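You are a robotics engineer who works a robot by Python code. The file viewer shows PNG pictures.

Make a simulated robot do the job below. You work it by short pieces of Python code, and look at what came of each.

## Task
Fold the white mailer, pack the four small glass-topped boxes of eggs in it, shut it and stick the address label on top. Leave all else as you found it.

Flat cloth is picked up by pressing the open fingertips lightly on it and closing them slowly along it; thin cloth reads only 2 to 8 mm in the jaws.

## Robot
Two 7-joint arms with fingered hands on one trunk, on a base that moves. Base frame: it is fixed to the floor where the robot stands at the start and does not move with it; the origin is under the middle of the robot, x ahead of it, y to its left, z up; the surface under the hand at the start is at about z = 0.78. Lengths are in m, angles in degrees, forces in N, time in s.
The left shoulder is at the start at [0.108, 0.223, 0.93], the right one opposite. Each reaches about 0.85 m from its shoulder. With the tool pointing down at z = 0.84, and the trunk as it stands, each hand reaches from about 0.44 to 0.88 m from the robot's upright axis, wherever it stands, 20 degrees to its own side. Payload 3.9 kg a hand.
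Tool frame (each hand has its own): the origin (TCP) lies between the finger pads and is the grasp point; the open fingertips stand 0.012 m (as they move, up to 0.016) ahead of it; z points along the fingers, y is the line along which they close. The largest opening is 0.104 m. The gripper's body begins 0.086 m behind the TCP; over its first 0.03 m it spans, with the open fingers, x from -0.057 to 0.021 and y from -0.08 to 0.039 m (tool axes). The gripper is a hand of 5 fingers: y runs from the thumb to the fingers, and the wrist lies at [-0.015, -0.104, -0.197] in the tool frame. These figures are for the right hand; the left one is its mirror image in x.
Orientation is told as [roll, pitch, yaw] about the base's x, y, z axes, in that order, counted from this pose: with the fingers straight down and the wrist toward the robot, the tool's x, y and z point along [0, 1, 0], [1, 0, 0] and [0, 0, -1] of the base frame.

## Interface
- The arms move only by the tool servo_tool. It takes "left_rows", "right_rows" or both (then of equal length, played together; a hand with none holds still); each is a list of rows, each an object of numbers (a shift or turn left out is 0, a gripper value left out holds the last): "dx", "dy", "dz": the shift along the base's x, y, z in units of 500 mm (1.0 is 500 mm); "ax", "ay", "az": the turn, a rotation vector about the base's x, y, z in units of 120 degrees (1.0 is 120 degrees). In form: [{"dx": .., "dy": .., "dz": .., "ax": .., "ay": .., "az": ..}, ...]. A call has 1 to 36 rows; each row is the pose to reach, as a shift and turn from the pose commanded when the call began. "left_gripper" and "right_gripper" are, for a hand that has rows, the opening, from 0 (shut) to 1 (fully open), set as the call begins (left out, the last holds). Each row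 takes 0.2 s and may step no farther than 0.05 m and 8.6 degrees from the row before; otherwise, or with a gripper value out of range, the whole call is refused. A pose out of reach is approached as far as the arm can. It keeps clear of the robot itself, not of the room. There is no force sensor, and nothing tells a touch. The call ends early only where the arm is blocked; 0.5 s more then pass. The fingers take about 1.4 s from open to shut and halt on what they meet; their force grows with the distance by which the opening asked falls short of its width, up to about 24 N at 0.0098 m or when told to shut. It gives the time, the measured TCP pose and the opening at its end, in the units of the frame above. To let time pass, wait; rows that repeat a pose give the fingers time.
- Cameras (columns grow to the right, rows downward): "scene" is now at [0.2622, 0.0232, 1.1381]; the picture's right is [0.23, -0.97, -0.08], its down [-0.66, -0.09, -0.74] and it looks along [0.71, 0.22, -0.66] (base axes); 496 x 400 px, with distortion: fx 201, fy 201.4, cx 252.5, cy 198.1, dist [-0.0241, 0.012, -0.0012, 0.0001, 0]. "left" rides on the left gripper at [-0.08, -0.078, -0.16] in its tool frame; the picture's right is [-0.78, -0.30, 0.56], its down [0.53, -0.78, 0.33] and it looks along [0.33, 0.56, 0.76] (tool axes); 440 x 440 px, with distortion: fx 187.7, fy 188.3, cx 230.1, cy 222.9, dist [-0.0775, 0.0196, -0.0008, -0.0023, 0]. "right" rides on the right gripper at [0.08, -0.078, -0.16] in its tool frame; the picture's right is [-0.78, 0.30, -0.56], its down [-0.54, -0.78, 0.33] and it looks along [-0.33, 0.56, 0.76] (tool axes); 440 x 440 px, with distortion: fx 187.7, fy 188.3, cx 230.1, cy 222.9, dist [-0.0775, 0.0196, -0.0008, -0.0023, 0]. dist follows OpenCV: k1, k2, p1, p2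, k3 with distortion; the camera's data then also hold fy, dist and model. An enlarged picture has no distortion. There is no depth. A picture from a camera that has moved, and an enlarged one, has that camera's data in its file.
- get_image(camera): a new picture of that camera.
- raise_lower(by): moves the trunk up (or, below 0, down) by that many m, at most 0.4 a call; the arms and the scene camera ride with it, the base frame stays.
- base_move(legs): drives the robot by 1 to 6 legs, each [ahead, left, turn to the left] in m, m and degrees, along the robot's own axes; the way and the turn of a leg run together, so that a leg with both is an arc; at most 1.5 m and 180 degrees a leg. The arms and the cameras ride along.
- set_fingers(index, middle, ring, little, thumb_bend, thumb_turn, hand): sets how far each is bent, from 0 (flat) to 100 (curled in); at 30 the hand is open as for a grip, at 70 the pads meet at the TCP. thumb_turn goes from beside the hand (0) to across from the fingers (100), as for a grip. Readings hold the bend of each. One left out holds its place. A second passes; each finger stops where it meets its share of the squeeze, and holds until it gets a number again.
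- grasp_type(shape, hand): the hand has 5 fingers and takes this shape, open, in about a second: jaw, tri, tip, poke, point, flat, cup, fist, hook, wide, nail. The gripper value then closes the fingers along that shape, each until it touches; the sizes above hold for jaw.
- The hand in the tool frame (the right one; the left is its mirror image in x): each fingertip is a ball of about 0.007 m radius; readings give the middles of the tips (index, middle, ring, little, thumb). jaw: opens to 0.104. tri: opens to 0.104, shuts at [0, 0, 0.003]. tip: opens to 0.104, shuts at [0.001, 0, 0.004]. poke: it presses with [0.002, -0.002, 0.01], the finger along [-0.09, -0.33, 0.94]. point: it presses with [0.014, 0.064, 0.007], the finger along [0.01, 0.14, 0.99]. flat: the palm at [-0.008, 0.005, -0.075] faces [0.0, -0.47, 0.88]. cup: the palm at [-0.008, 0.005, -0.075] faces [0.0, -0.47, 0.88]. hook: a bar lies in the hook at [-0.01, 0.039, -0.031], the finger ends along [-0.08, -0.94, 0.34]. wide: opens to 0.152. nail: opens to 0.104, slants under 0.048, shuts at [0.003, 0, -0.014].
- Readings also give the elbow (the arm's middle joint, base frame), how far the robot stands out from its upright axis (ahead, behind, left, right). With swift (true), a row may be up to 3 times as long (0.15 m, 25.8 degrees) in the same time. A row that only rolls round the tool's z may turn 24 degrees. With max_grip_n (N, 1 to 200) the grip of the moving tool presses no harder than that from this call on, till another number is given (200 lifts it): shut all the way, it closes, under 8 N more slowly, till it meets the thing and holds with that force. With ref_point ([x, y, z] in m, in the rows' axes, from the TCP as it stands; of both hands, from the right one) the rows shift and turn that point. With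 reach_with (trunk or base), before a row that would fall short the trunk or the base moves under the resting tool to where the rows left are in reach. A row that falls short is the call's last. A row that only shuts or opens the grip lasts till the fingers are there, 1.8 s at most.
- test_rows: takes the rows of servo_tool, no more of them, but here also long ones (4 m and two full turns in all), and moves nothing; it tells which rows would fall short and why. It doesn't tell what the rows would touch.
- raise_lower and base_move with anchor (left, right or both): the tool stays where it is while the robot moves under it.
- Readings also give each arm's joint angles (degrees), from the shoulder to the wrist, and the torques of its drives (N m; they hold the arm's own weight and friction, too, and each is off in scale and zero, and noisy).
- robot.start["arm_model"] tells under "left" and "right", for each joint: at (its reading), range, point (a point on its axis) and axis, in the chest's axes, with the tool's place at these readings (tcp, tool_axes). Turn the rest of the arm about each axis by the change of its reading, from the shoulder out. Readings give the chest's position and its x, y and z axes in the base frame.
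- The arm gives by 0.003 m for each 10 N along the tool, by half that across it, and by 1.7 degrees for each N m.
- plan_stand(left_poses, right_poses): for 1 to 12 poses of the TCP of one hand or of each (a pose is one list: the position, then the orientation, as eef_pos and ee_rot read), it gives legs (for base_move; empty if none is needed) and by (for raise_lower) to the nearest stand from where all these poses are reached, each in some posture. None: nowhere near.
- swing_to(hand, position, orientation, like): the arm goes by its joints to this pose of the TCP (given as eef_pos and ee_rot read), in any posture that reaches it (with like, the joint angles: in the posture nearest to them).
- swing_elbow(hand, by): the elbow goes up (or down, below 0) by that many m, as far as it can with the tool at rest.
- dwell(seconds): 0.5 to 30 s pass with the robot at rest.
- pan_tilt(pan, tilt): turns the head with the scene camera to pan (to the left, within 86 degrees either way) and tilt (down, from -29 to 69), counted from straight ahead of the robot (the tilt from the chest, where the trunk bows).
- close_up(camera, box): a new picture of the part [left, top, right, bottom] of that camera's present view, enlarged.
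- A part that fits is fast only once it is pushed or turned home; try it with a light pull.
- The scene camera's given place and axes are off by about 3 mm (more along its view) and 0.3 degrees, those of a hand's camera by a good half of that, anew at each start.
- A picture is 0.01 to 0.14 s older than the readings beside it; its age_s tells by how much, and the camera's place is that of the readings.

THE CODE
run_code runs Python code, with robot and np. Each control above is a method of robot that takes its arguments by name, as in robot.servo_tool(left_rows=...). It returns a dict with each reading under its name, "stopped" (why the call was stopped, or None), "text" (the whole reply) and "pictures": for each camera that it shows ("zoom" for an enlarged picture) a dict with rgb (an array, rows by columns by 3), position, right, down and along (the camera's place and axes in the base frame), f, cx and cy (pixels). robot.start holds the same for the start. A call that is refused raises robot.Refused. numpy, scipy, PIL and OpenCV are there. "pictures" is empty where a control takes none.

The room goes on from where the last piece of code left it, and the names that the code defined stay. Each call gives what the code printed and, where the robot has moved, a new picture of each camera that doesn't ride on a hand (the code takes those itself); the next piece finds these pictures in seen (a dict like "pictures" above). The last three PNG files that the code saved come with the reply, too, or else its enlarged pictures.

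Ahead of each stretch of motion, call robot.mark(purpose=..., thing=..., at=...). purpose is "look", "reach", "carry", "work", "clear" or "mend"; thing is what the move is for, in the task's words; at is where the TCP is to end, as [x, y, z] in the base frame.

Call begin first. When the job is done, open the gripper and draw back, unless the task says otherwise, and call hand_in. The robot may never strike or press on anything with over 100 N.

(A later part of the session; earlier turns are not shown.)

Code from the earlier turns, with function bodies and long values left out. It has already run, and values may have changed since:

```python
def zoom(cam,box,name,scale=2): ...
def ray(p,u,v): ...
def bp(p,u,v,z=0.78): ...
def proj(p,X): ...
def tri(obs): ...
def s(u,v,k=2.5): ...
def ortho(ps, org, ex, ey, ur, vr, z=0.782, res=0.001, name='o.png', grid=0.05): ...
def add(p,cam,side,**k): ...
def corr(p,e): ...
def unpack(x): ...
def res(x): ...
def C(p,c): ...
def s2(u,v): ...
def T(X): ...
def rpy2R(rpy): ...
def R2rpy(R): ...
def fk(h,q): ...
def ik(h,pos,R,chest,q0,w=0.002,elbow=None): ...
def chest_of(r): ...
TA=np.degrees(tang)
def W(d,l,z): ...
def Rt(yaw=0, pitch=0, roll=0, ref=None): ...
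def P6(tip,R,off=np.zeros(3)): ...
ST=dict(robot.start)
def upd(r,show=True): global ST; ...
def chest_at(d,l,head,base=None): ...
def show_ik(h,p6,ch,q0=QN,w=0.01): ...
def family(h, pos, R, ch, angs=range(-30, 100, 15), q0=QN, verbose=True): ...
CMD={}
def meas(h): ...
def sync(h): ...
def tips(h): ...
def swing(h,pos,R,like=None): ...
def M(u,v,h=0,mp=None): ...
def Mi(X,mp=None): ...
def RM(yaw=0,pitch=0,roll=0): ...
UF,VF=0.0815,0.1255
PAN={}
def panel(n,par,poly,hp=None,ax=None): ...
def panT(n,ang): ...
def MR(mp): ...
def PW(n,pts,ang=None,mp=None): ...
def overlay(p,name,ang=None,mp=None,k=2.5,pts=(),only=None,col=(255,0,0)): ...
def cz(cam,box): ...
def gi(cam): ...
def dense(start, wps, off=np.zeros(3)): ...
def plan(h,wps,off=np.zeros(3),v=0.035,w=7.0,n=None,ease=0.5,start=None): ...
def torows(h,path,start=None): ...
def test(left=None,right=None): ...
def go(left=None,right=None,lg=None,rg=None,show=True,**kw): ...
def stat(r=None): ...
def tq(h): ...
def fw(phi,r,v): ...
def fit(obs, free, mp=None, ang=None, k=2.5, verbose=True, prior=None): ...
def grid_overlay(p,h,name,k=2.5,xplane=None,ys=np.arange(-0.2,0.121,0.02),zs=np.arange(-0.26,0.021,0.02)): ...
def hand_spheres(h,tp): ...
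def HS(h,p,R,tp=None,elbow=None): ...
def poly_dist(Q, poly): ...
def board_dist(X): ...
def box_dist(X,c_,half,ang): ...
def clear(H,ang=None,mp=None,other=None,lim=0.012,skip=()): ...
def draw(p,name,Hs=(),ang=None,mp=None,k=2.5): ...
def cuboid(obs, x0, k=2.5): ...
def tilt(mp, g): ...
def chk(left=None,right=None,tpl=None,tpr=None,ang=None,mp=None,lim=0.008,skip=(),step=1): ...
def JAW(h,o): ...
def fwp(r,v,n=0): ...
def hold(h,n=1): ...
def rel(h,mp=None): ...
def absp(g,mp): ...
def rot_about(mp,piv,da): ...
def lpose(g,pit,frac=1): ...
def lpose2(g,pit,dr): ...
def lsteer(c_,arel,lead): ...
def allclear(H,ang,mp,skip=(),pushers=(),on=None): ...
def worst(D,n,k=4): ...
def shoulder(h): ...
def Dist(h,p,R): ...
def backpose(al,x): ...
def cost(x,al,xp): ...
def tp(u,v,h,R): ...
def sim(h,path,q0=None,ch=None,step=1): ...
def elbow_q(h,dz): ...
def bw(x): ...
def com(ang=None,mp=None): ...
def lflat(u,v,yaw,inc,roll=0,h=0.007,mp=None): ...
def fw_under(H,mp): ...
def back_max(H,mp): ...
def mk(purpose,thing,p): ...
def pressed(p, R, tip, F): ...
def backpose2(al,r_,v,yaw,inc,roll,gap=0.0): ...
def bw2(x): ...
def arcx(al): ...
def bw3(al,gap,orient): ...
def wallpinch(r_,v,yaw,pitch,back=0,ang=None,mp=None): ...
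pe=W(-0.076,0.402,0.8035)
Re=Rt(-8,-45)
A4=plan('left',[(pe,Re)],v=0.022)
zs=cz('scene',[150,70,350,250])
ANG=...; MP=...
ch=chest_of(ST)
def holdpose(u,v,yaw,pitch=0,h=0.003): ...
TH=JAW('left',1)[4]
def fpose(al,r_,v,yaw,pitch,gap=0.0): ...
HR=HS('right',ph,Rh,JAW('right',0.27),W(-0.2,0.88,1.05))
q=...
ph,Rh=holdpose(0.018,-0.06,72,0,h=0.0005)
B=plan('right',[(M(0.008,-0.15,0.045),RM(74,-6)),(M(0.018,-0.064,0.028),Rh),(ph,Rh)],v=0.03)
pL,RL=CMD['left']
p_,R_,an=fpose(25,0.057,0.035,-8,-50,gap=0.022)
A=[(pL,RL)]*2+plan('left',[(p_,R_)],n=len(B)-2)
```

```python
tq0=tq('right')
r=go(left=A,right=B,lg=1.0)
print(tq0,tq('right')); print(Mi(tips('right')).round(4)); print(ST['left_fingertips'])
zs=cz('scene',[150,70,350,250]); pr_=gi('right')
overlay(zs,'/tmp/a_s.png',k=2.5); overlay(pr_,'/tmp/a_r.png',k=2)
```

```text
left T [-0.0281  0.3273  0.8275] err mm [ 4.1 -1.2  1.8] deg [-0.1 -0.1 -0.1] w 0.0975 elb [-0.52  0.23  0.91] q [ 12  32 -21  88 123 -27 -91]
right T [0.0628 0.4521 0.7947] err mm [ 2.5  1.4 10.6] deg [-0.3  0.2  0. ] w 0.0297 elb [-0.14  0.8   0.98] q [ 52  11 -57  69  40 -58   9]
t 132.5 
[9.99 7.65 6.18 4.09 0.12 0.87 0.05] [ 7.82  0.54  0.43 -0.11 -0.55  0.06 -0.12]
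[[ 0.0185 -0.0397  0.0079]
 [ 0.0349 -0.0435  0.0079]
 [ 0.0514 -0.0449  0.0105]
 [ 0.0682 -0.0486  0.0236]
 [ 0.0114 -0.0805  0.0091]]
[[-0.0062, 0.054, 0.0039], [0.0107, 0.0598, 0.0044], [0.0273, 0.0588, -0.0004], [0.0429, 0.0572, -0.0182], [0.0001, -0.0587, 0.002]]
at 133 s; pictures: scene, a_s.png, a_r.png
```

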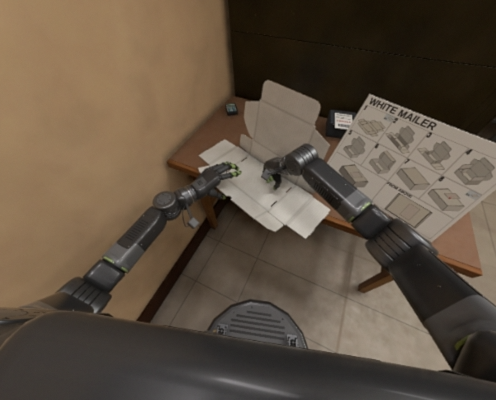

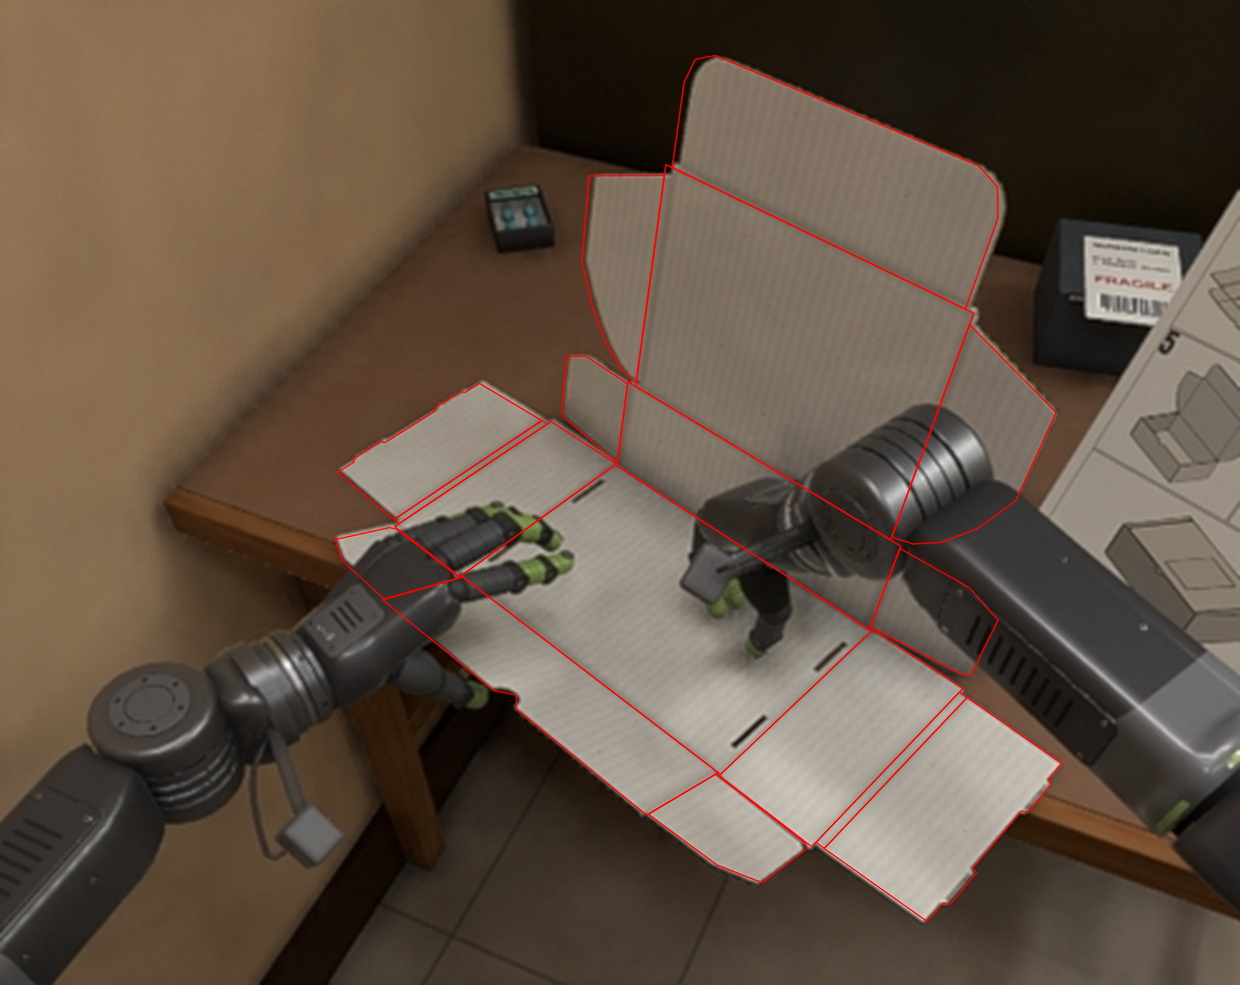

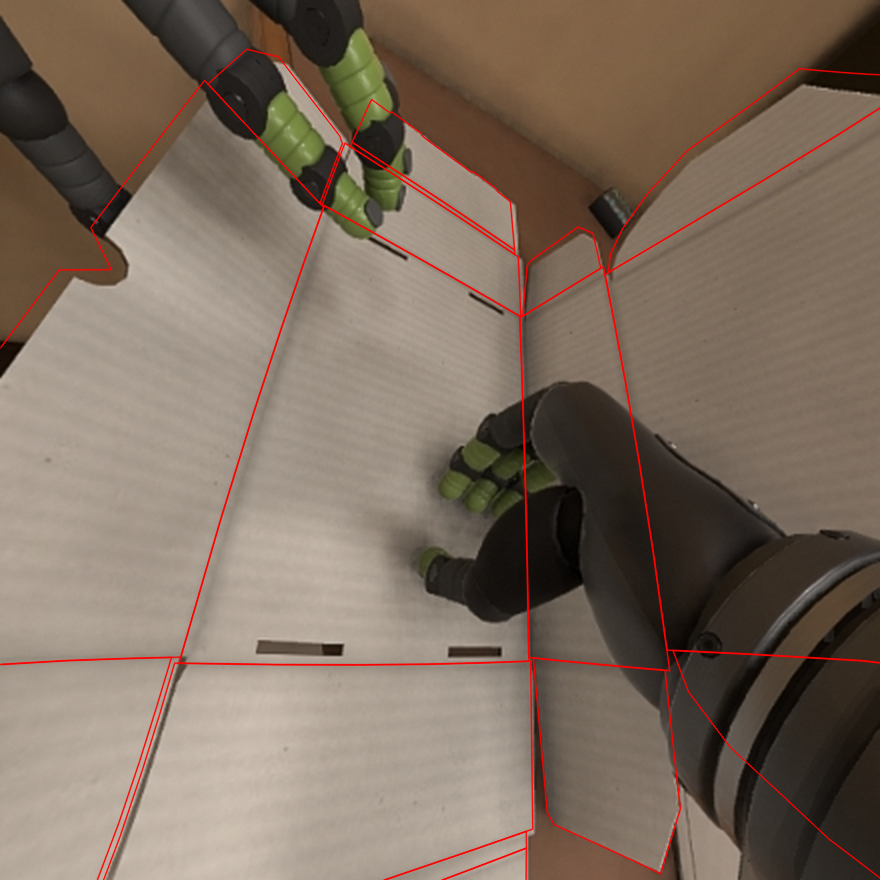

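```python
def fw2(al,gap,pit=None,r_=0.057):
    pit=np.interp(al,[25,60,100,146],[-50,-44,-38,-36]) if pit is None else pit
    p,R,an=fpose(al,r_,0.035,-8,pit,gap); return (p+R@TH,R)
PL=plan('left',[fw2(a_,g_) for a_,g_ in((25,0.004),(40,0),(55,0),(70,-0.001),(85,-0.002),(100,-0.003),(115,-0.004),(130,-0.005),(145,-0.012))],off=TH,v=0.014,w=5)
sim('left',PL,step=3)
mk('work','white mailer (front wall)',PL[-1][0])
tq0=tq('left')
r=go(left=PL+[PL[-1]])
print(tq0,tq('left'),ST['left_fingertips'][4], Mi(tips('left')[4]))
zs=cz('scene',[150,70,350,250]); pr_=gi('right')
an={**ANG,'front':145}
overlay(zs,'/tmp/a_s.png',an,k=2.5); overlay(pr_,'/tmp/a_r.png',an,k=2)
```

```text
0 [ 13.  33. -22.  89. 122. -26. -89.] [-0.52  0.22  0.91] 
3 [ 24.  41. -37.  93. 115. -16. -71.] [-0.49  0.18  0.95] 
6 [ 48.  47. -66.  91. 104.  -5. -44.] [-0.43  0.14  1.02] 
9 [ 60.  42. -80.  83. 105.  -3. -38.] [-0.39  0.15  1.05] 
12 [ 55.  35. -72.  75. 107.  -8. -46.] [-0.37  0.18  1.02] 
min elbow l 0.136
left T [0.085  0.3635 0.8556] err mm [2.7 4.5 2.4] deg [0.9 0.6 0.2] w 0.0944 elb [-0.36  0.17  1.04] q [ 59  36 -77  76 106  -6 -41]
right T [0.0613 0.4512 0.7941] err mm [ 1.4  2.7 10. ] deg [-0.1 -0.2  0.1] w 0.0299 elb [-0.14  0.8   0.99] q [ 52  11 -57  69  40 -58   9]
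t 136.0 
[ 9.85  4.79  4.    5.75  0.57  0.06 -0.01] [12.36 -0.16  3.41  0.73 -0.22  0.65 -0.2 ] [-0.0015, -0.0583, 0.0005] [-0.0355  0.0388  0.0381]
at 136 s; pictures: scene, a_s.png, a_r.png
```

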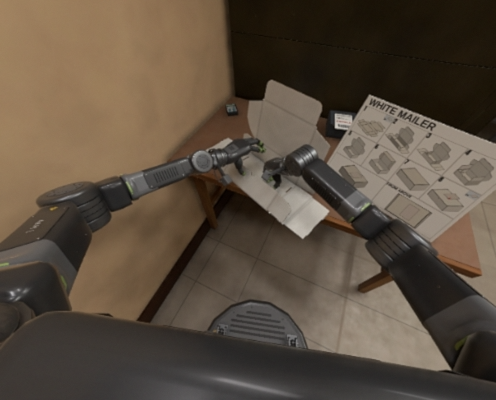

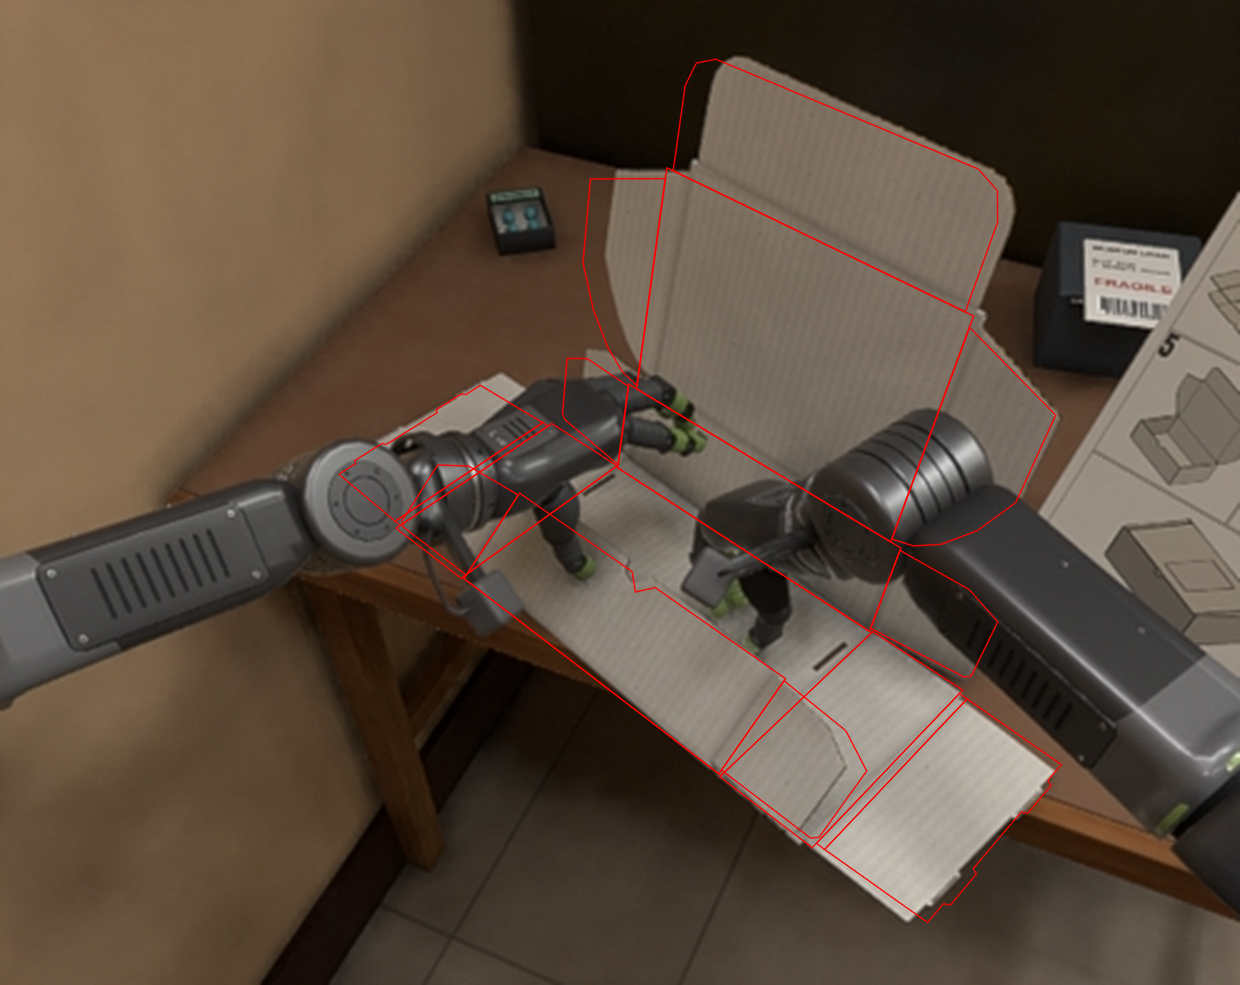

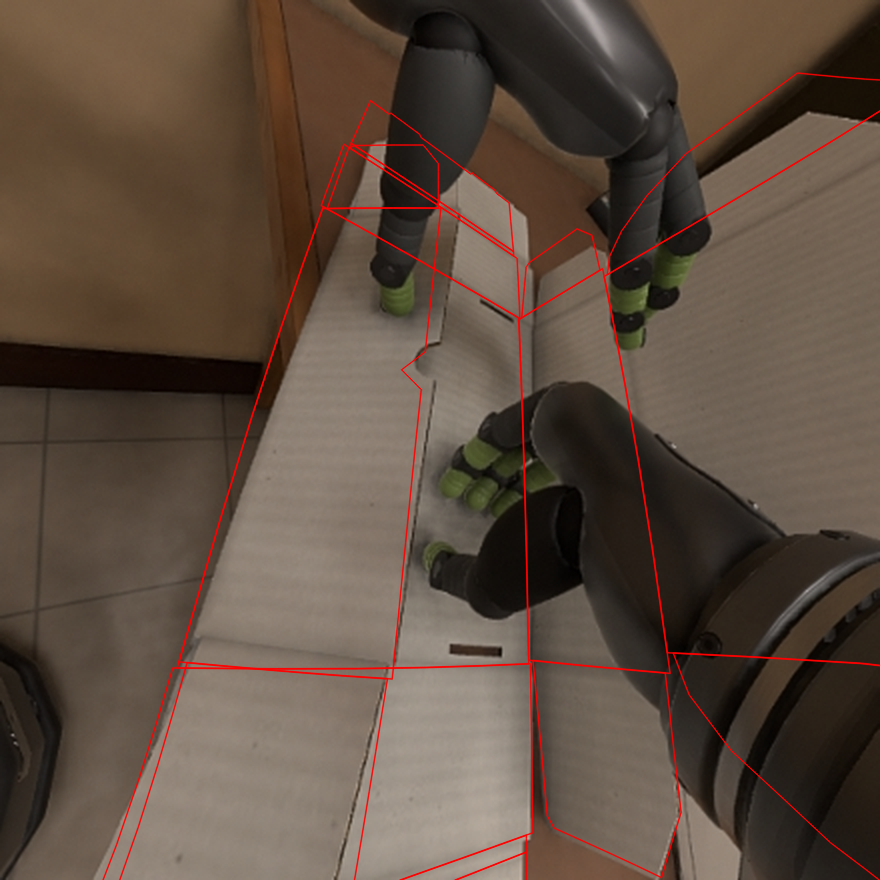

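```python
MP,ANG=fit([(zs,'inR',(-0.0755,-0.2805),(909,920)),(zs,'inR',(0.0755,-0.2805),(1053,770)),(zs,'inL',(0.0755,0.2805),(500,373)),(zs,'lid',(0.3158,0.1155),(692,160)),(zs,'lid',(0.3158,-0.1155),(985,312)),(zs,'duL',(0.286,0.1806),(617,170)),(zs,'beL',(0.1383,0.2),(587,350)),
 (pr_,'front',(-0.1561,-0.1236,-0.003),(388,664),2),(pr_,'front',(-0.1561,-0.0107,-0.003),(435,380),2),(pr_,'front',(-0.1561,0.0107,-0.003),(440,344),2),(pr_,'floor',(0.0815,0.1255),(532,320),2),(zs,'feR',(-0.1383,-0.2,-0.003),(846,767))],
 ['x','y','a','front','back','feR'],ang={**ANG,'front':140})
Rn,tn=panT('front',ANG); print(((tips('left')[4]-MP['c'])@MR(MP)-tn)@Rn)
overlay(pr_,'/tmp/a_r.png',k=2)
```

```text
{'x': 470.4, 'y': 218.3, 'a': -38.7, 'front': 143.9, 'back': 77.5, 'feR': -8.4} res [-0.5  1.   0.4  0.8 -0.2  0.2 -0.  -0.2  0.3  0.7  0.  -0.3 -0.5 -0.4  1.8 -0.5 -1.1 -0.4 -0.9 -0.4 -0.9  2.6  0.4 -0.7] centreT [0.0708 0.3903 0.7836] rel -21.9
[-0.1341  0.0328 -0.0088]
at 136 s; pictures: a_r.png
```

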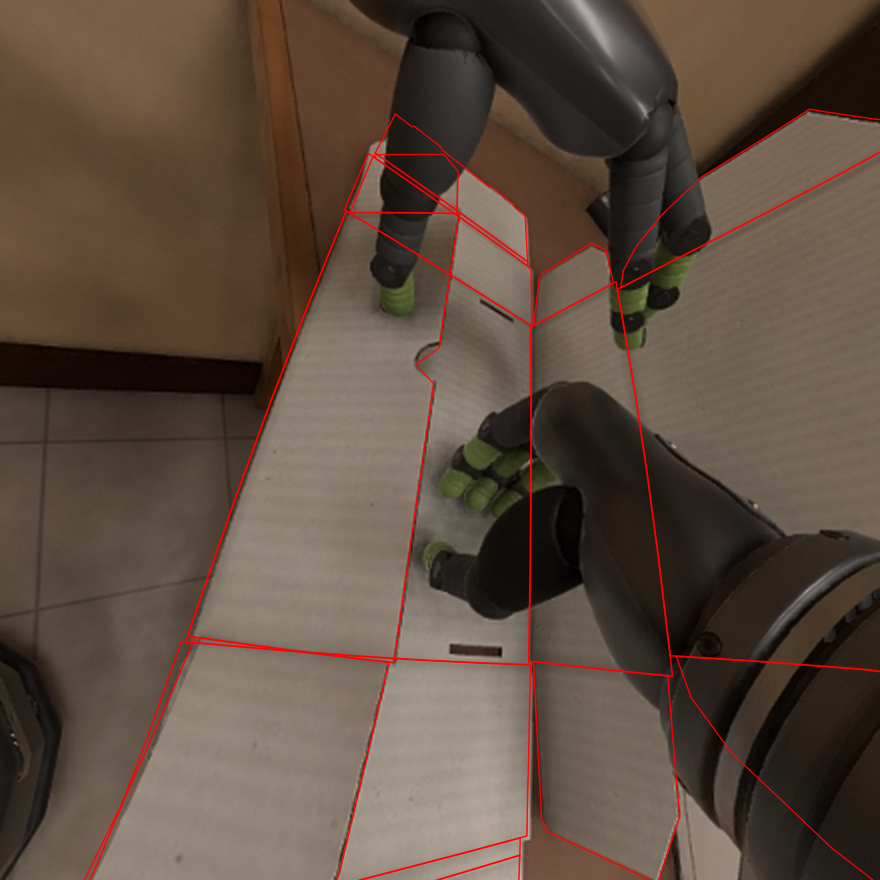

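```python
pL,RL=CMD['left']; dv=M(0.004,0,-0.013)-M(0,0,0)
mk('work','white mailer (front wall)',pL+dv)
r=go(left=plan('left',[(pL+dv,RL)],n=2)+[(pL+dv,RL)]*3)
print(tq('left'),ST['left_fingertips'][4], Mi(tips('left')[4]))
pr_=gi('right'); an={**ANG,'front':151,'feR':-25}; overlay(pr_,'/tmp/a_r.png',an,k=2)
```

```text
left T [0.0896 0.3613 0.8521] err mm [ 4.6  7.8 11.9] deg [1.1 1.3 0.9] w 0.0955 elb [-0.36  0.17  1.03] q [ 58  35 -75  73 106  -8 -42]
right T [0.0612 0.4513 0.7943] err mm [ 1.2  2.6 10.2] deg [ 0.1 -0.6  0.1] w 0.0282 elb [-0.14  0.8   0.99] q [ 52  11 -57  68  40 -57   9]
t 137.7 
[ 6.73  3.15 -1.16 -3.28 -1.2   0.29 -0.9 ] [-0.0029, -0.0583, 0.0021] [-0.0404  0.0344  0.0339]
at 138 s; pictures: scene, a_r.png
```

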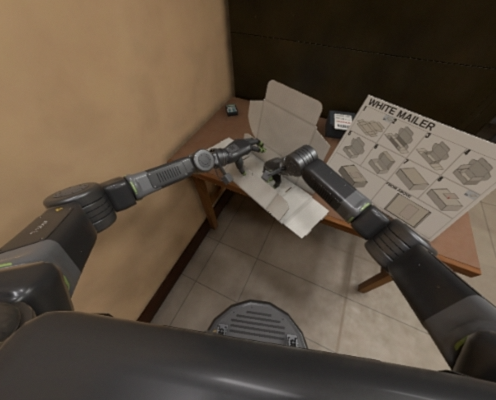

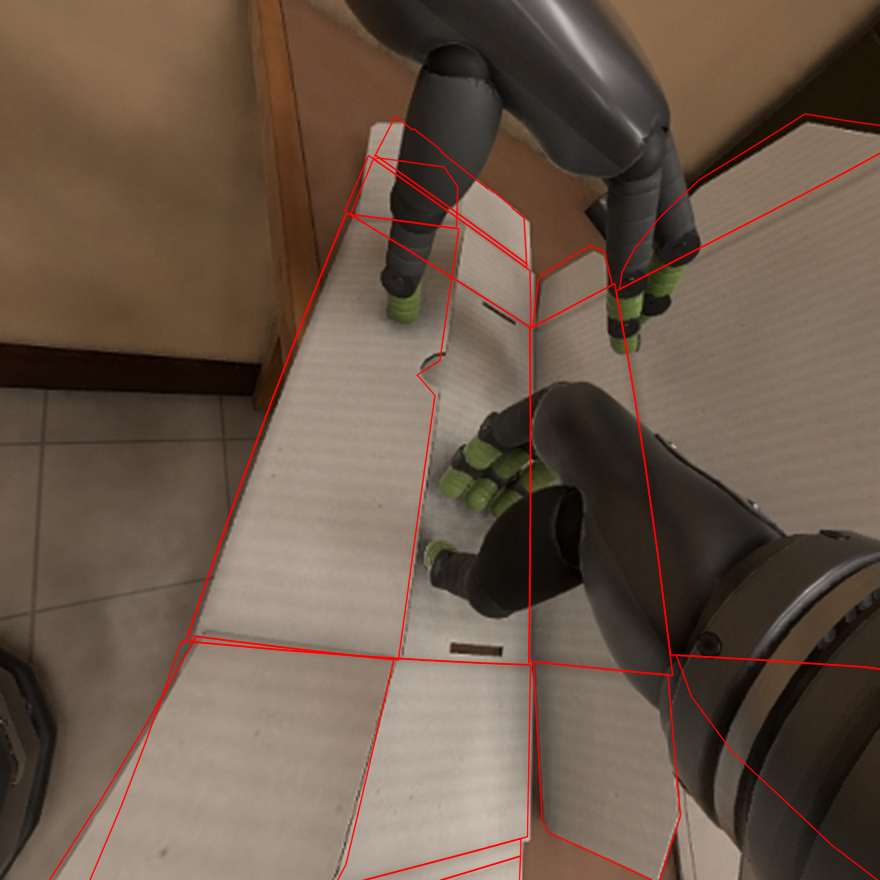

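```python
ANG['front']=88; ANG['feR']=-9; ANG['feL']=-9
JO=JAW('left',1)
def prop(v,yaw,pitch,al=88,press=0.006,roll=0):
    R=RM(yaw,pitch,roll); an={**ANG,'front':al}
    for u in np.arange(-0.02,0.07,0.001):
        tip=M(u,v,0.007); p=tip-R@JO[1]; H=HS('left',p,R,JO); D=allclear(H,an,MP)
        if D['front'].min()<0.003 and u>-0.0: 
            i=int(D['front'].argmin()); return p-np.array([0,0,press]),R,u,H[0][i],Mi(H[1][i]).round(3)
q=np.array(ST['left_joint angles'])
for pit in(5,10,15):
    o=prop(0.075,-8,pit); p,R=o[:2]; q_,e,er,pts=ik('left',p,R,ch,np.array([45,35,-45,80,50,-50,-10.]))
    print(pit,o[2:],Mi(p+JO@R.T).round(3)[[0,1,2,4]].tolist(),q_.round(0),T(pts[3]).round(2),round(Dist('left',p,R),2),clear(HS('left',p,R,JO,pts[3]),ANG,MP,HS('right',*meas('right'),None,np.array(ST['right_elbow'])),lim=0.03,skip=('floor','front')))
```

```text
5 (np.float64(1.734723475976807e-17), 'thumb', array([-0.095,  0.075,  0.076])) [[-0.002, 0.058, 0.001], [0.0, 0.075, 0.001], [0.004, 0.091, 0.005], [-0.119, 0.081, 0.012]] [ 54.  23. -47.  60.  62. -63. -27.] [-0.33  0.23  1.  ] 0.57 {'feL:palm': 29, 'outL:ringT': 28, 'outL:littleT': 24, 'table:index': 8, 'table:indexT': -3, 'table:middle': 9, 'table:middleT': -3, 'table:ring': 12, 'table:ringT': 1, 'table:little': 29, 'table:littleT': 20, 'table:thumb': 19, 'table:thumbT': 10}
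10 (np.float64(1.734723475976807e-17), 'thumb', array([-0.088,  0.074,  0.084])) [[-0.002, 0.058, 0.001], [0.0, 0.075, 0.001], [0.004, 0.091, 0.005], [-0.117, 0.08, 0.023]] [ 57.  20. -49.  56.  60. -67. -26.] [-0.31  0.24  1.01] 0.58 {'outL:ringT': 28, 'outL:littleT': 24, 'table:index': 8, 'table:indexT': -3, 'table:middle': 9, 'table:middleT': -3, 'table:ring': 12, 'table:ringT': 1, 'table:little': 30, 'table:littleT': 20, 'table:thumb': 29, 'table:thumbT': 19}
15 (np.float64(1.734723475976807e-17), 'thumb', array([-0.092,  0.075,  0.075])) [[-0.002, 0.058, 0.001], [0.0, 0.075, 0.001], [0.004, 0.091, 0.005], [-0.115, 0.08, 0.033]] [ 61.  17. -50.  51.  58. -71. -25.] [-0.29  0.25  1.03] 0.59 {'outL:ringT': 28, 'outL:littleT': 24, 'table:index': 8, 'table:indexT': -3, 'table:middle': 8, 'table:middleT': -3, 'table:ring': 12, 'table:ringT': 1, 'table:little': 29, 'table:littleT': 20, 'table:thumbT': 29}
at 138 s; pictures: none, as the robot has not moved
```

```python
def prop(v,yaw,pitch,al=88,press=0.006,roll=0):
    R=RM(yaw,pitch,roll); an={**ANG,'front':al}
    for u in np.arange(-0.03,0.07,0.001):
        tip=M(u,v,0.007); p=tip-R@JO[1]; H=HS('left',p,R,JO); D=allclear(H,an,MP)
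        if D['front'].min()<0.0:
            i=int(D['front'].argmin()); return p-np.array([0,0,press]),R,u,H[0][i],Mi(H[1][i]).round(3)
for pit in(8,12,16): print(pit,prop(0.068,-4,pit)[2:])
pH,RH,uH=prop(0.068,-4,12,press=0.007)[:3]
wps=[fw2(140,-0.004,r_=0.054),fw2(125,-0.002,r_=0.055),fw2(110,0,pit=-34),fw2(95,0,pit=-28)]
thH=pH+RH@TH; print(Mi(thH),Mi(wps[-1][0]))
wps+=[(M(-0.106,0.055,0.05),RM(-6,-10)),(thH+np.array([0,0,0.022]),RM(-4,8)),(thH,RH)]
PL=plan('left',wps,off=TH,v=0.022,w=6); sim('left',PL,step=2)
for i,(p,R) in enumerate(PL):
    H=HS('left',p,R,JO)
    am=[a_ for a_ in range(60,150) if allclear(H,{**ANG,'front':a_},MP)['front'].min()<0]
    print(i,'wall>=',max(am)+1 if am else None,clear(H,ANG,MP,HS('right',*meas('right'),None,np.array(ST['right_elbow'])),lim=0.012,skip=('front','floor')))
```

```text
8 (np.float64(-0.011999999999999983), 'thumb', array([-0.103,  0.061,  0.08 ]))
12 (np.float64(-0.012999999999999984), 'thumb', array([-0.099,  0.061,  0.087]))
16 (np.float64(-0.00799999999999998), 'thumb', array([-0.098,  0.062,  0.076]))
[-0.1297  0.0651  0.0257] [-0.0875  0.035   0.0577]
0 [ 52.  33. -64.  72. 111. -14. -55.] [-0.37  0.19  1.  ] 
2 [ 57.  40. -71.  80. 107. -13. -44.] [-0.39  0.16  1.04] 
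4 [ 67.  41. -83.  81.  89. -19. -18.] [-0.37  0.15  1.07] 
6 [ 72.  38. -86.  76.  85. -30. -11.] [-0.35  0.16  1.09] 
8 [ 75.  34. -90.  71.  85. -41.  -8.] [-0.33  0.17  1.1 ] 
10 [ 76.  29. -92.  63.  86. -49.  -9.] [-0.31  0.19  1.1 ] 
11 [ 76.  27. -93.  60.  87. -50. -10.] [-0.3  0.2  1.1] 
min elbow l 0.146
0 wall>= 150 {}
1 wall>= 135 {}
2 wall>= 113 {}
3 wall>= 97 {}
4 wall>= 90 {}
5 wall>= 86 {}
6 wall>= 85 {}
7 wall>= 81 {}
8 wall>= 77 {}
9 wall>= 73 {}
10 wall>= 150 {'table:indexT': 9, 'table:middleT': 9}
11 wall>= 150 {'table:index': 7, 'table:indexT': -4, 'table:middle': 8, 'table:middleT': -4, 'table:ring': 11, 'table:ringT': 0}
at 138 s; pictures: none, as the robot has not moved
```

```python
def propw(hth,v,yaw,pitch,al=88):
    R=RM(yaw,pitch); an={**ANG,'front':al}
    for u in np.arange(-0.16,-0.05,0.0005):
        p=M(u,v,hth)-R@TH
        if allclear(HS('left',p,R,JO),an,MP)['front'].min()<0: return (p+R@TH,R)
wps=[fw2(140,-0.004,r_=0.054),fw2(125,-0.002,r_=0.055),fw2(110,0,pit=-33),fw2(97,0,pit=-26),propw(0.052,0.05,-6,-10,90),propw(0.048,0.06,-4,4,88),propw(0.045,0.065,-4,12,88)]
print([Mi(w[0]).round(3) for w in wps])
PL=plan('left',wps,off=TH,v=0.022,w=6)
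upd(robot.dwell(seconds=2),False)
mk('work','white mailer (front wall)',pH)
r=go(left=PL)
print(Mi(tips('left')).round(3))
zs=cz('scene',[150,70,350,250]); pr_=gi('right')
overlay(zs,'/tmp/a_s.png',k=2.5); overlay(pr_,'/tmp/a_r.png',k=2)
```

```text
[array([-0.045,  0.035,  0.04 ]), array([-0.057,  0.035,  0.05 ]), array([-0.072,  0.035,  0.057]), array([-0.085,  0.035,  0.058]), array([-0.097,  0.05 ,  0.052]), array([-0.107,  0.06 ,  0.048]), array([-0.117,  0.065,  0.045])]
left T [0.042  0.3116 0.8182] err mm [ 2.7 -0.3 -0.9] deg [-0.3 -0.2  0.1] w 0.0978 elb [-0.29  0.2   1.12] q [ 81  27 -99  61  92 -49  -9]
right T [0.0643 0.4489 0.7937] err mm [4.9 4.  9.6] deg [ 0.1 -0.   0.1] w 0.0277 elb [-0.14  0.8   0.98] q [ 52  11 -56  69  40 -58   9]
t 144.7 
[[-0.001  0.052  0.021]
 [ 0.002  0.069  0.018]
 [ 0.003  0.086  0.023]
 [ 0.006  0.101  0.041]
 [-0.115  0.067  0.045]]
at 145 s; pictures: scene, a_s.png, a_r.png
```

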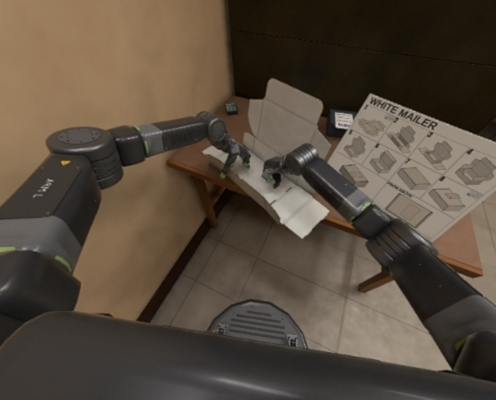

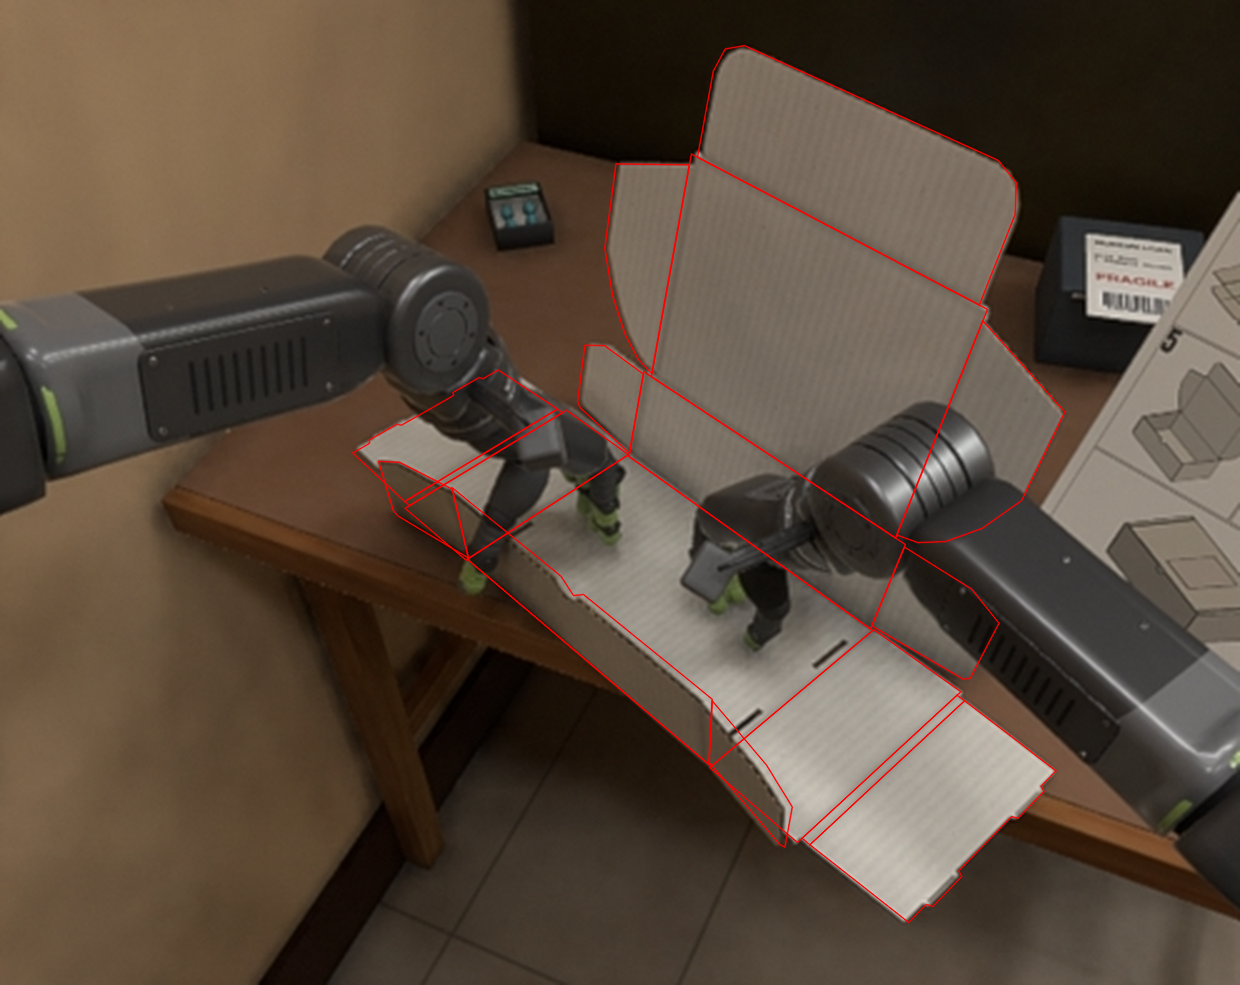

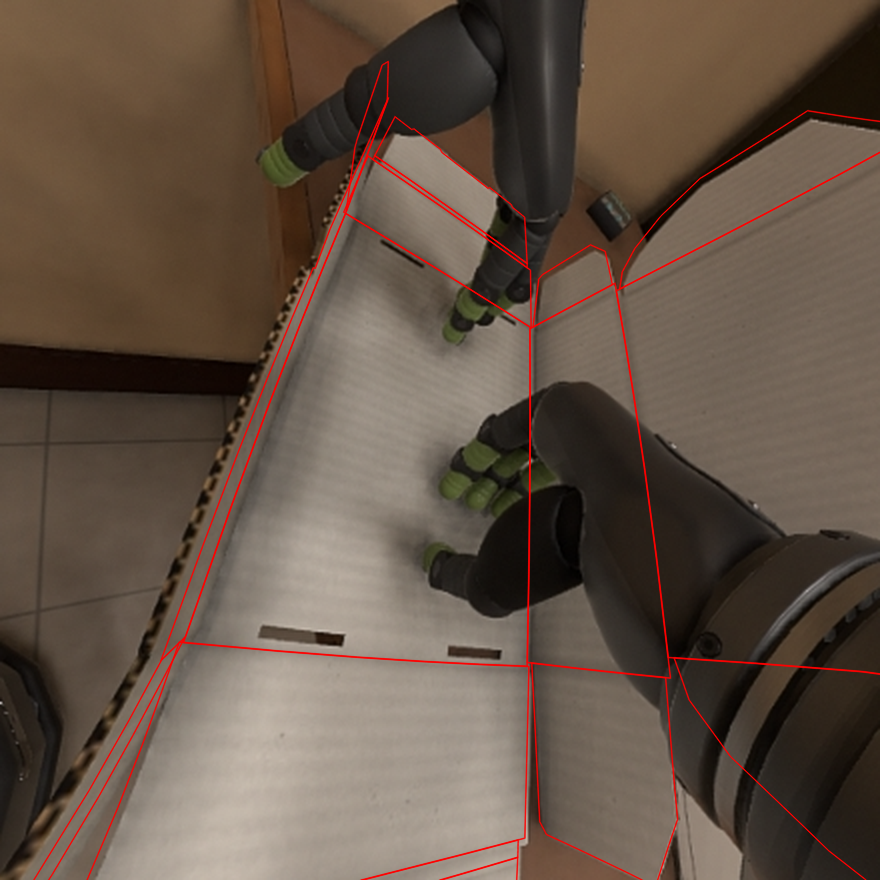

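```python
JC=JAW('right',0.0)
pLc,RLc=CMD['left']; pH=pLc-np.array([0,0,0.021]); RH=RLc
HL=HS('left',pLc-np.array([0,0,0.012]),RLc,JO,np.array(ST['left_elbow']))
def earpose(h,ear,phi,s_,hz,yaw,pitch,roll,gap=0.0,ang=None,tp=None,mp=None):
    # TCP at s_ along the ear, hz above the floor; moved along the ear's normal till the hand touches its outer face
    mp=mp or MP; an={**(ang or ANG),ear:phi}; R=Rt(yaw,pitch,roll,ref=mp['a']); tp=JAW(h,0) if tp is None else tp
    su=1 if ear[0]=='b' else -1; sv=1 if ear[-1]=='L' else -1
    Rn,tn=panT(ear,an); Rw_=MR(mp)@Rn; nrm=-Rw_[:,2]; nh=nrm*np.array([1,1,0]); nh/=np.linalg.norm(nh)
    base=PW(ear,[(su*(UF+hz),sv*(0.1236+s_),0)],an,mp)[0]; base[2]=mp['c'][2]+hz
    lo=None
    for d in np.arange(0.08,-0.02,-0.0005):
        p=base+nh*d; n,X,r_=HS(h,p,R,tp); Q=(((X-mp['c'])@MR(mp))-tn)@Rn+np.array([0,0,0.0015])
        D=poly_dist(Q,PAN[ear]['poly'])-r_-0.0015
        if D.min()<0:
            i=int(D.argmin()); return p+nh*gap,R,an,(n[i],round(abs(Q[i,1])-0.1236,3),round(abs(Q[i,0])-UF,3))
def show_ear(h,ear,rows,other,ang=None,q=None,lim=0.008):
    q=np.array(ST[h+'_joint angles']) if q is None else q
    for x in rows:
        p,R,an,c=earpose(h,ear,*x,ang=ang); q,e,er,pts=ik(h,p,R,ch,q)
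        print(x[0],c,Mi(p).round(3),q.round(0),round(Dist(h,p,R),2),clear(HS(h,p,R,JAW(h,0),pts[3]),an,MP,other,lim=lim,skip=(ear,)))
    return q
ANG['back']=79
BE=[(-8,0.06,0.02,100,-35,0),(20,0.058,0.02,96,-35,0),(50,0.052,0.02,90,-35,0),(80,0.046,0.02,80,-36,0),(110,0.045,0.02,68,-38,0),(135,0.048,0.02,56,-40,-5),(160,0.052,0.02,45,-40,-10)]
q=show_ear('right','beR',BE,HL)
FE=[(-9,0.058,0.02,65,-35,0),(20,0.054,0.02,70,-35,0),(50,0.05,0.02,78,-36,0),(80,0.05,0.02,85,-36,0),(110,0.053,0.02,92,-34,4),(135,0.056,0.02,98,-32,8),(160,0.058,0.02,104,-30,10)]
q=show_ear('right','feR',FE,HL,ang={**ANG,'beR':92},q=q)
```

```text
-8 ('index', np.float64(0.052), np.float64(0.061)) [ 0.123 -0.179  0.02 ] [ 35.  19. -13.  58.  94. -62. -82.] 0.57 {}
20 ('index', np.float64(0.057), np.float64(0.056)) [ 0.094 -0.189  0.02 ] [ 26.  21. -12.  72.  90. -56. -73.] 0.53 {}
50 ('index', np.float64(0.057), np.float64(0.05)) [ 0.064 -0.179  0.02 ] [ 19.  19. -13.  83.  80. -47. -63.] 0.5 {'outR:thumb': 8, 'outR:thumbT': 5, 'stR:thumb': 8}
80 ('middle', np.float64(0.037), np.float64(0.054)) [ 0.045 -0.156  0.02 ] [ 14.  12. -11.  90.  62. -40. -50.] 0.47 {'outR:thumb': 7, 'outR:thumbT': 5}
110 ('middle', np.float64(0.037), np.float64(0.04)) [ 0.036 -0.131  0.02 ] [  9.  -2.  -6.  93.  41. -34. -43.] 0.46 {'outR:thumb': 7, 'outR:thumbT': 5}
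135 ('middle', np.float64(0.04), np.float64(0.028)) [ 0.035 -0.107  0.02 ] [  7. -22.   2.  91.  18. -23. -45.] 0.47 {'floor:thumb': 6, 'floor:thumbT': 5, 'outR:thumb': 6, 'table:thumbT': 8}
160 ('ring', np.float64(0.032), np.float64(0.036)) [ 0.043 -0.084  0.02 ] [ 10. -23.  -7.  82. -57. -20.  29.] 0.5 {'floor:thumb': 6, 'floor:thumbT': 5, 'feR:flange': -8, 'feR:wrist': -11, 'table:thumbT': 8}
-9 ('little', np.float64(0.072), np.float64(0.056)) [-0.147 -0.172  0.02 ] [ -8.  10. -38. 117. -21. -33.  23.] 0.36 {}
20 ('ring', np.float64(0.064), np.float64(0.059)) [-0.106 -0.19   0.02 ] [ -1.  23. -38. 117.  -7. -30.  25.] 0.36 {}
50 ('ring', np.float64(0.071), np.float64(0.058)) [-0.068 -0.184  0.02 ] [ 12.  34. -45. 111.   7. -21.  25.] 0.39 {'outR:thumb': 8, 'outR:thumbT': 5, 'stR:thumb': 7, 'inR:thumb': 8}
80 ('middle', np.float64(0.061), np.float64(0.057)) [-0.038 -0.161  0.02 ] [ 29.  40. -59. 101.  19. -11.  25.] 0.43 {'outR:thumb': 7, 'outR:thumbT': 5}
110 ('middle', np.float64(0.071), np.float64(0.055)) [-0.024 -0.129  0.02 ] [ 57.  39. -89.  89.  26.   3.  38.] 0.48 {'floor:thumbT': 8, 'beR:ring': 0, 'beR:ringT': -2, 'beR:little': -6, 'beR:littleT': -5, 'outR:thumb': 8, 'outR:thumbT': 5}
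135 ('index', np.float64(0.057), np.float64(0.03)) [-0.026 -0.101  0.02 ] [  71.   31. -108.   77.   25.   16.   54.] 0.52 {'floor:thumbT': 5, 'beR:palm': 4, 'beR:little': -4}
160 ('index', np.float64(0.063), np.float64(0.031)) [-0.041 -0.077  0.02 ] [  77.   23. -117.   68.   22.   25.   63.] 0.54 {'floor:thumbT': 5, 'beR:palm': 0}
at 145 s; pictures: none, as the robot has not moved
```

```python
qn=np.array([52,20,-57,70,40,-55,9.])
for yaw in(55,65,75):
  for pit in(-15,-25):
    for roll in(-10,-22):
      p,R,an,c=earpose('right','beR',158,0.058,0.02,yaw,pit,roll); q,e,er,pts=ik('right',p,R,ch,qn)
      print(yaw,pit,roll,c,Mi(p).round(3),q.round(0),round(Dist('right',p,R),2),clear(HS('right',p,R,JC,pts[3]),an,MP,HL,lim=0.012,skip=('beR','floor','outR')))
```

```text
55 -15 -10 ('ring', np.float64(0.053), np.float64(0.052)) [ 0.027 -0.085  0.02 ] [ 41.  12. -56.  86.  -2. -63.  41.] 0.49 {'table:thumbT': 10}
55 -15 -22 ('ring', np.float64(0.058), np.float64(0.056)) [ 0.032 -0.083  0.02 ] [ 45.   9. -64.  81. -10. -71.  44.] 0.5 {'table:thumbT': 11}
55 -25 -10 ('ring', np.float64(0.046), np.float64(0.045)) [ 0.033 -0.083  0.02 ] [ 33.  12. -51.  87. -16. -54.  44.] 0.48 {'table:thumbT': 9}
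55 -25 -22 ('ring', np.float64(0.044), np.float64(0.038)) [ 0.037 -0.081  0.02 ] [ 40.  10. -63.  82. -23. -65.  52.] 0.5 {'table:thumbT': 9}
65 -15 -10 ('ring', np.float64(0.058), np.float64(0.052)) [ 0.026 -0.085  0.02 ] [ 40.  16. -54.  87.   6. -56.  30.] 0.48 {'table:thumbT': 10}
65 -15 -22 ('ring', np.float64(0.057), np.float64(0.046)) [ 0.032 -0.083  0.02 ] [ 43.  13. -61.  85.  -6. -63.  35.] 0.49 {'table:thumbT': 11}
65 -25 -10 ('ring', np.float64(0.047), np.float64(0.033)) [ 0.031 -0.084  0.02 ] [ 31.  14. -47.  88.  -5. -45.  30.] 0.48 {'table:thumbT': 9}
65 -25 -22 ('ring', np.float64(0.048), np.float64(0.037)) [ 0.035 -0.082  0.02 ] [ 35.  13. -56.  86. -19. -54.  40.] 0.49 {'table:thumbT': 9}
75 -15 -10 ('little', np.float64(0.041), np.float64(0.045)) [ 0.024 -0.086  0.02 ] [ 42.  19. -55.  87.  18. -49.  19.] 0.48 {'table:thumbT': 10}
75 -15 -22 ('littleT', np.float64(0.039), np.float64(0.044)) [ 0.031 -0.084  0.02 ] [ 42.  16. -59.  87.   2. -54.  24.] 0.48 {'table:thumbT': 11}
75 -25 -10 ('littleT', np.float64(0.034), np.float64(0.036)) [ 0.027 -0.085  0.02 ] [ 33.  19. -48.  88.  10. -38.  18.] 0.48 {'table:thumbT': 9}
75 -25 -22 ('ring', np.float64(0.052), np.float64(0.037)) [ 0.033 -0.082  0.02 ] [ 32.  15. -50.  88. -10. -43.  26.] 0.48 {'table:thumbT': 9}
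at 145 s; pictures: none, as the robot has not moved
```

```python
BE=[(-8,0.062,0.022,92,-28,0),(20,0.06,0.022,90,-28,0),(50,0.054,0.022,86,-28,-2),(80,0.05,0.022,82,-28,-5),(110,0.05,0.021,76,-28,-8),(135,0.054,0.02,71,-28,-11),(160,0.06,0.02,67,-27,-14)]
q=show_ear('right','beR',BE,HL,q=qn)
FE=[(-9,0.052,0.035,72,-18,0),(20,0.046,0.035,74,-18,0),(50,0.04,0.035,78,-18,0),(80,0.038,0.035,82,-18,0),(110,0.042,0.035,86,-18,2),(135,0.05,0.035,90,-18,5),(160,0.056,0.035,93,-18,8)]
q=show_ear('right','feR',FE,HL,ang={**ANG,'beR':92},q=q)
def ep(ear,x,gap=0.0,ang=None,h='right'): return earpose(h,ear,*x,gap=gap,ang=ang)[:2]
p0_,R0_=ep('beR',BE[0],0.008)
APP=plan('right',[(M(0.015,-0.075,0.035),RM(73,-3)),(M(0.022,-0.19,0.04),RM(80,-18)),(M(0.045,-0.235,0.036),RM(86,-25)),(M(0.11,-0.235,0.028),R0_),(M(0.13,-0.215,0.024),R0_),(p0_,R0_)],v=0.035)
chk(right=APP,tpr=JC,lim=0.012,skip=('floor',)); sim('right',APP,step=3)
```

```text
-8 ('index', np.float64(0.049), np.float64(0.062)) [ 0.121 -0.181  0.022] [ 33.  26. -24.  70.  87. -49. -62.] 0.54 {}
20 ('index', np.float64(0.054), np.float64(0.057)) [ 0.095 -0.191  0.022] [ 27.  28. -24.  80.  82. -45. -55.] 0.51 {}
50 ('index', np.float64(0.056), np.float64(0.051)) [ 0.065 -0.183  0.022] [ 21.  26. -23.  90.  67. -41. -41.] 0.47 {'outR:thumbT': 8}
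80 ('middle', np.float64(0.042), np.float64(0.053)) [ 0.043 -0.162  0.022] [ 17.  19. -21.  95.  47. -41. -31.] 0.45 {'outR:thumbT': 8}
110 ('middle', np.float64(0.049), np.float64(0.05)) [ 0.029 -0.136  0.021] [ 14.   7. -18.  96.  26. -42. -23.] 0.45 {'outR:thumbT': 7}
135 ('ring', np.float64(0.044), np.float64(0.055)) [ 0.026 -0.108  0.02 ] [ 14.  -3. -16.  94.   9. -40. -20.] 0.46 {'floor:thumbT': 6}
160 ('ring', np.float64(0.05), np.float64(0.035)) [ 0.032 -0.079  0.02 ] [ 16. -11. -14.  87.  -5. -39. -16.] 0.48 {'floor:thumbT': 6}
-9 ('little', np.float64(0.051), np.float64(0.07)) [-0.149 -0.166  0.035] [ -6.  -8. -25. 120.   2. -63. -15.] 0.35 {}
20 ('little', np.float64(0.065), np.float64(0.069)) [-0.117 -0.185  0.035] [ -3.  -3. -20. 121.  11. -64. -18.] 0.35 {}
50 ('ring', np.float64(0.056), np.float64(0.068)) [-0.083 -0.186  0.035] [  3.   1. -16. 117.  22. -66. -21.] 0.36 {}
80 ('middle', np.float64(0.049), np.float64(0.066)) [-0.052 -0.17   0.035] [ 10.   4. -15. 109.  29. -66. -26.] 0.4 {}
110 ('index', np.float64(0.045), np.float64(0.066)) [-0.032 -0.14   0.035] [ 17.   3. -15.  99.  37. -66. -31.] 0.44 {'beR:little': 3}
135 ('index', np.float64(0.06), np.float64(0.066)) [-0.027 -0.109  0.035] [ 24.   2. -15.  89.  43. -67. -35.] 0.47 {}
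160 ('index', np.float64(0.064), np.float64(0.043)) [-0.042 -0.079  0.035] [ 28.  -1. -16.  82.  45. -68. -37.] 0.5 {}
0 {'R': {'table:indexT': 9, 'table:middleT': 9, 'table:thumbT': 8}}
7 {'R': {'beR:middle': 11}}
8 {'R': {'beR:index': 9}}
9 {'R': {'beR:index': 8, 'table:thumbT': 12}}
10 {'R': {'beR:index': 9, 'table:thumbT': 11}}
end q {'left': array([ 81.,  27., -99.,  61.,  92., -49.,  -9.]), 'right': array([ 40.,  33., -40.,  69., 102., -40., -65.])}
0 [ 51.  13. -56.  74.  38. -58.  12.] [-0.15  0.82  0.98] 
3 [ 39.  33. -51.  98.  40. -48.  11.] [-0.18  0.94  0.96] 
6 [ 32.  50. -49.  97.  82. -25. -31.] [-0.22  1.03  0.99] 
9 [ 38.  36. -39.  71. 103. -40. -65.] [-0.19  0.96  0.97] 
10 [ 40.  33. -40.  69. 102. -40. -65.] [-0.18  0.94  0.97] 
min elbow l 0.816
at 145 s; pictures: none, as the robot has not moved
```

```python
mk('reach','white mailer (right back ear)',p0_)
tq0=tq('left')
r=go(left=plan('left',[(pH,RH)],n=2),right=hold('right',2)+APP,rg=0.0)
print(tq0,tq('left'),Mi(tips('left')).round(3))
zs=cz('scene',[150,70,350,250]); pr_=gi('right'); pl_=gi('left')
overlay(zs,'/tmp/a_s.png',k=2.5); overlay(pr_,'/tmp/a_r.png',k=2); overlay(pl_,'/tmp/a_l.png',k=2)
```

```text
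left T [0.0444 0.313  0.8052] err mm [ 4.6 -2.3  7.1] deg [-1.1 -1.5  0.1] w 0.0968 elb [-0.29  0.2   1.11] q [ 79  26 -98  60  91 -46 -10]
right T [0.125  0.6059 0.8055] err mm [ 1.3 -0.7 -0.1] deg [ 0.1  0.1 -0.1] w 0.0002 elb [-0.17  0.95  0.98] q [ 43  36 -48  68 109 -36 -66]
t 148.8 
[18.32  0.35  6.13  0.06 -0.01  0.66 -0.03] [10.83 -1.18  1.69 -0.11 -0.26  0.13 -0.04] [[ 0.002  0.052  0.009]
 [ 0.007  0.069  0.008]
 [ 0.006  0.085  0.012]
 [ 0.009  0.101  0.03 ]
 [-0.113  0.066  0.031]]
at 149 s; pictures: scene, a_s.png, a_r.png, a_l.png
```

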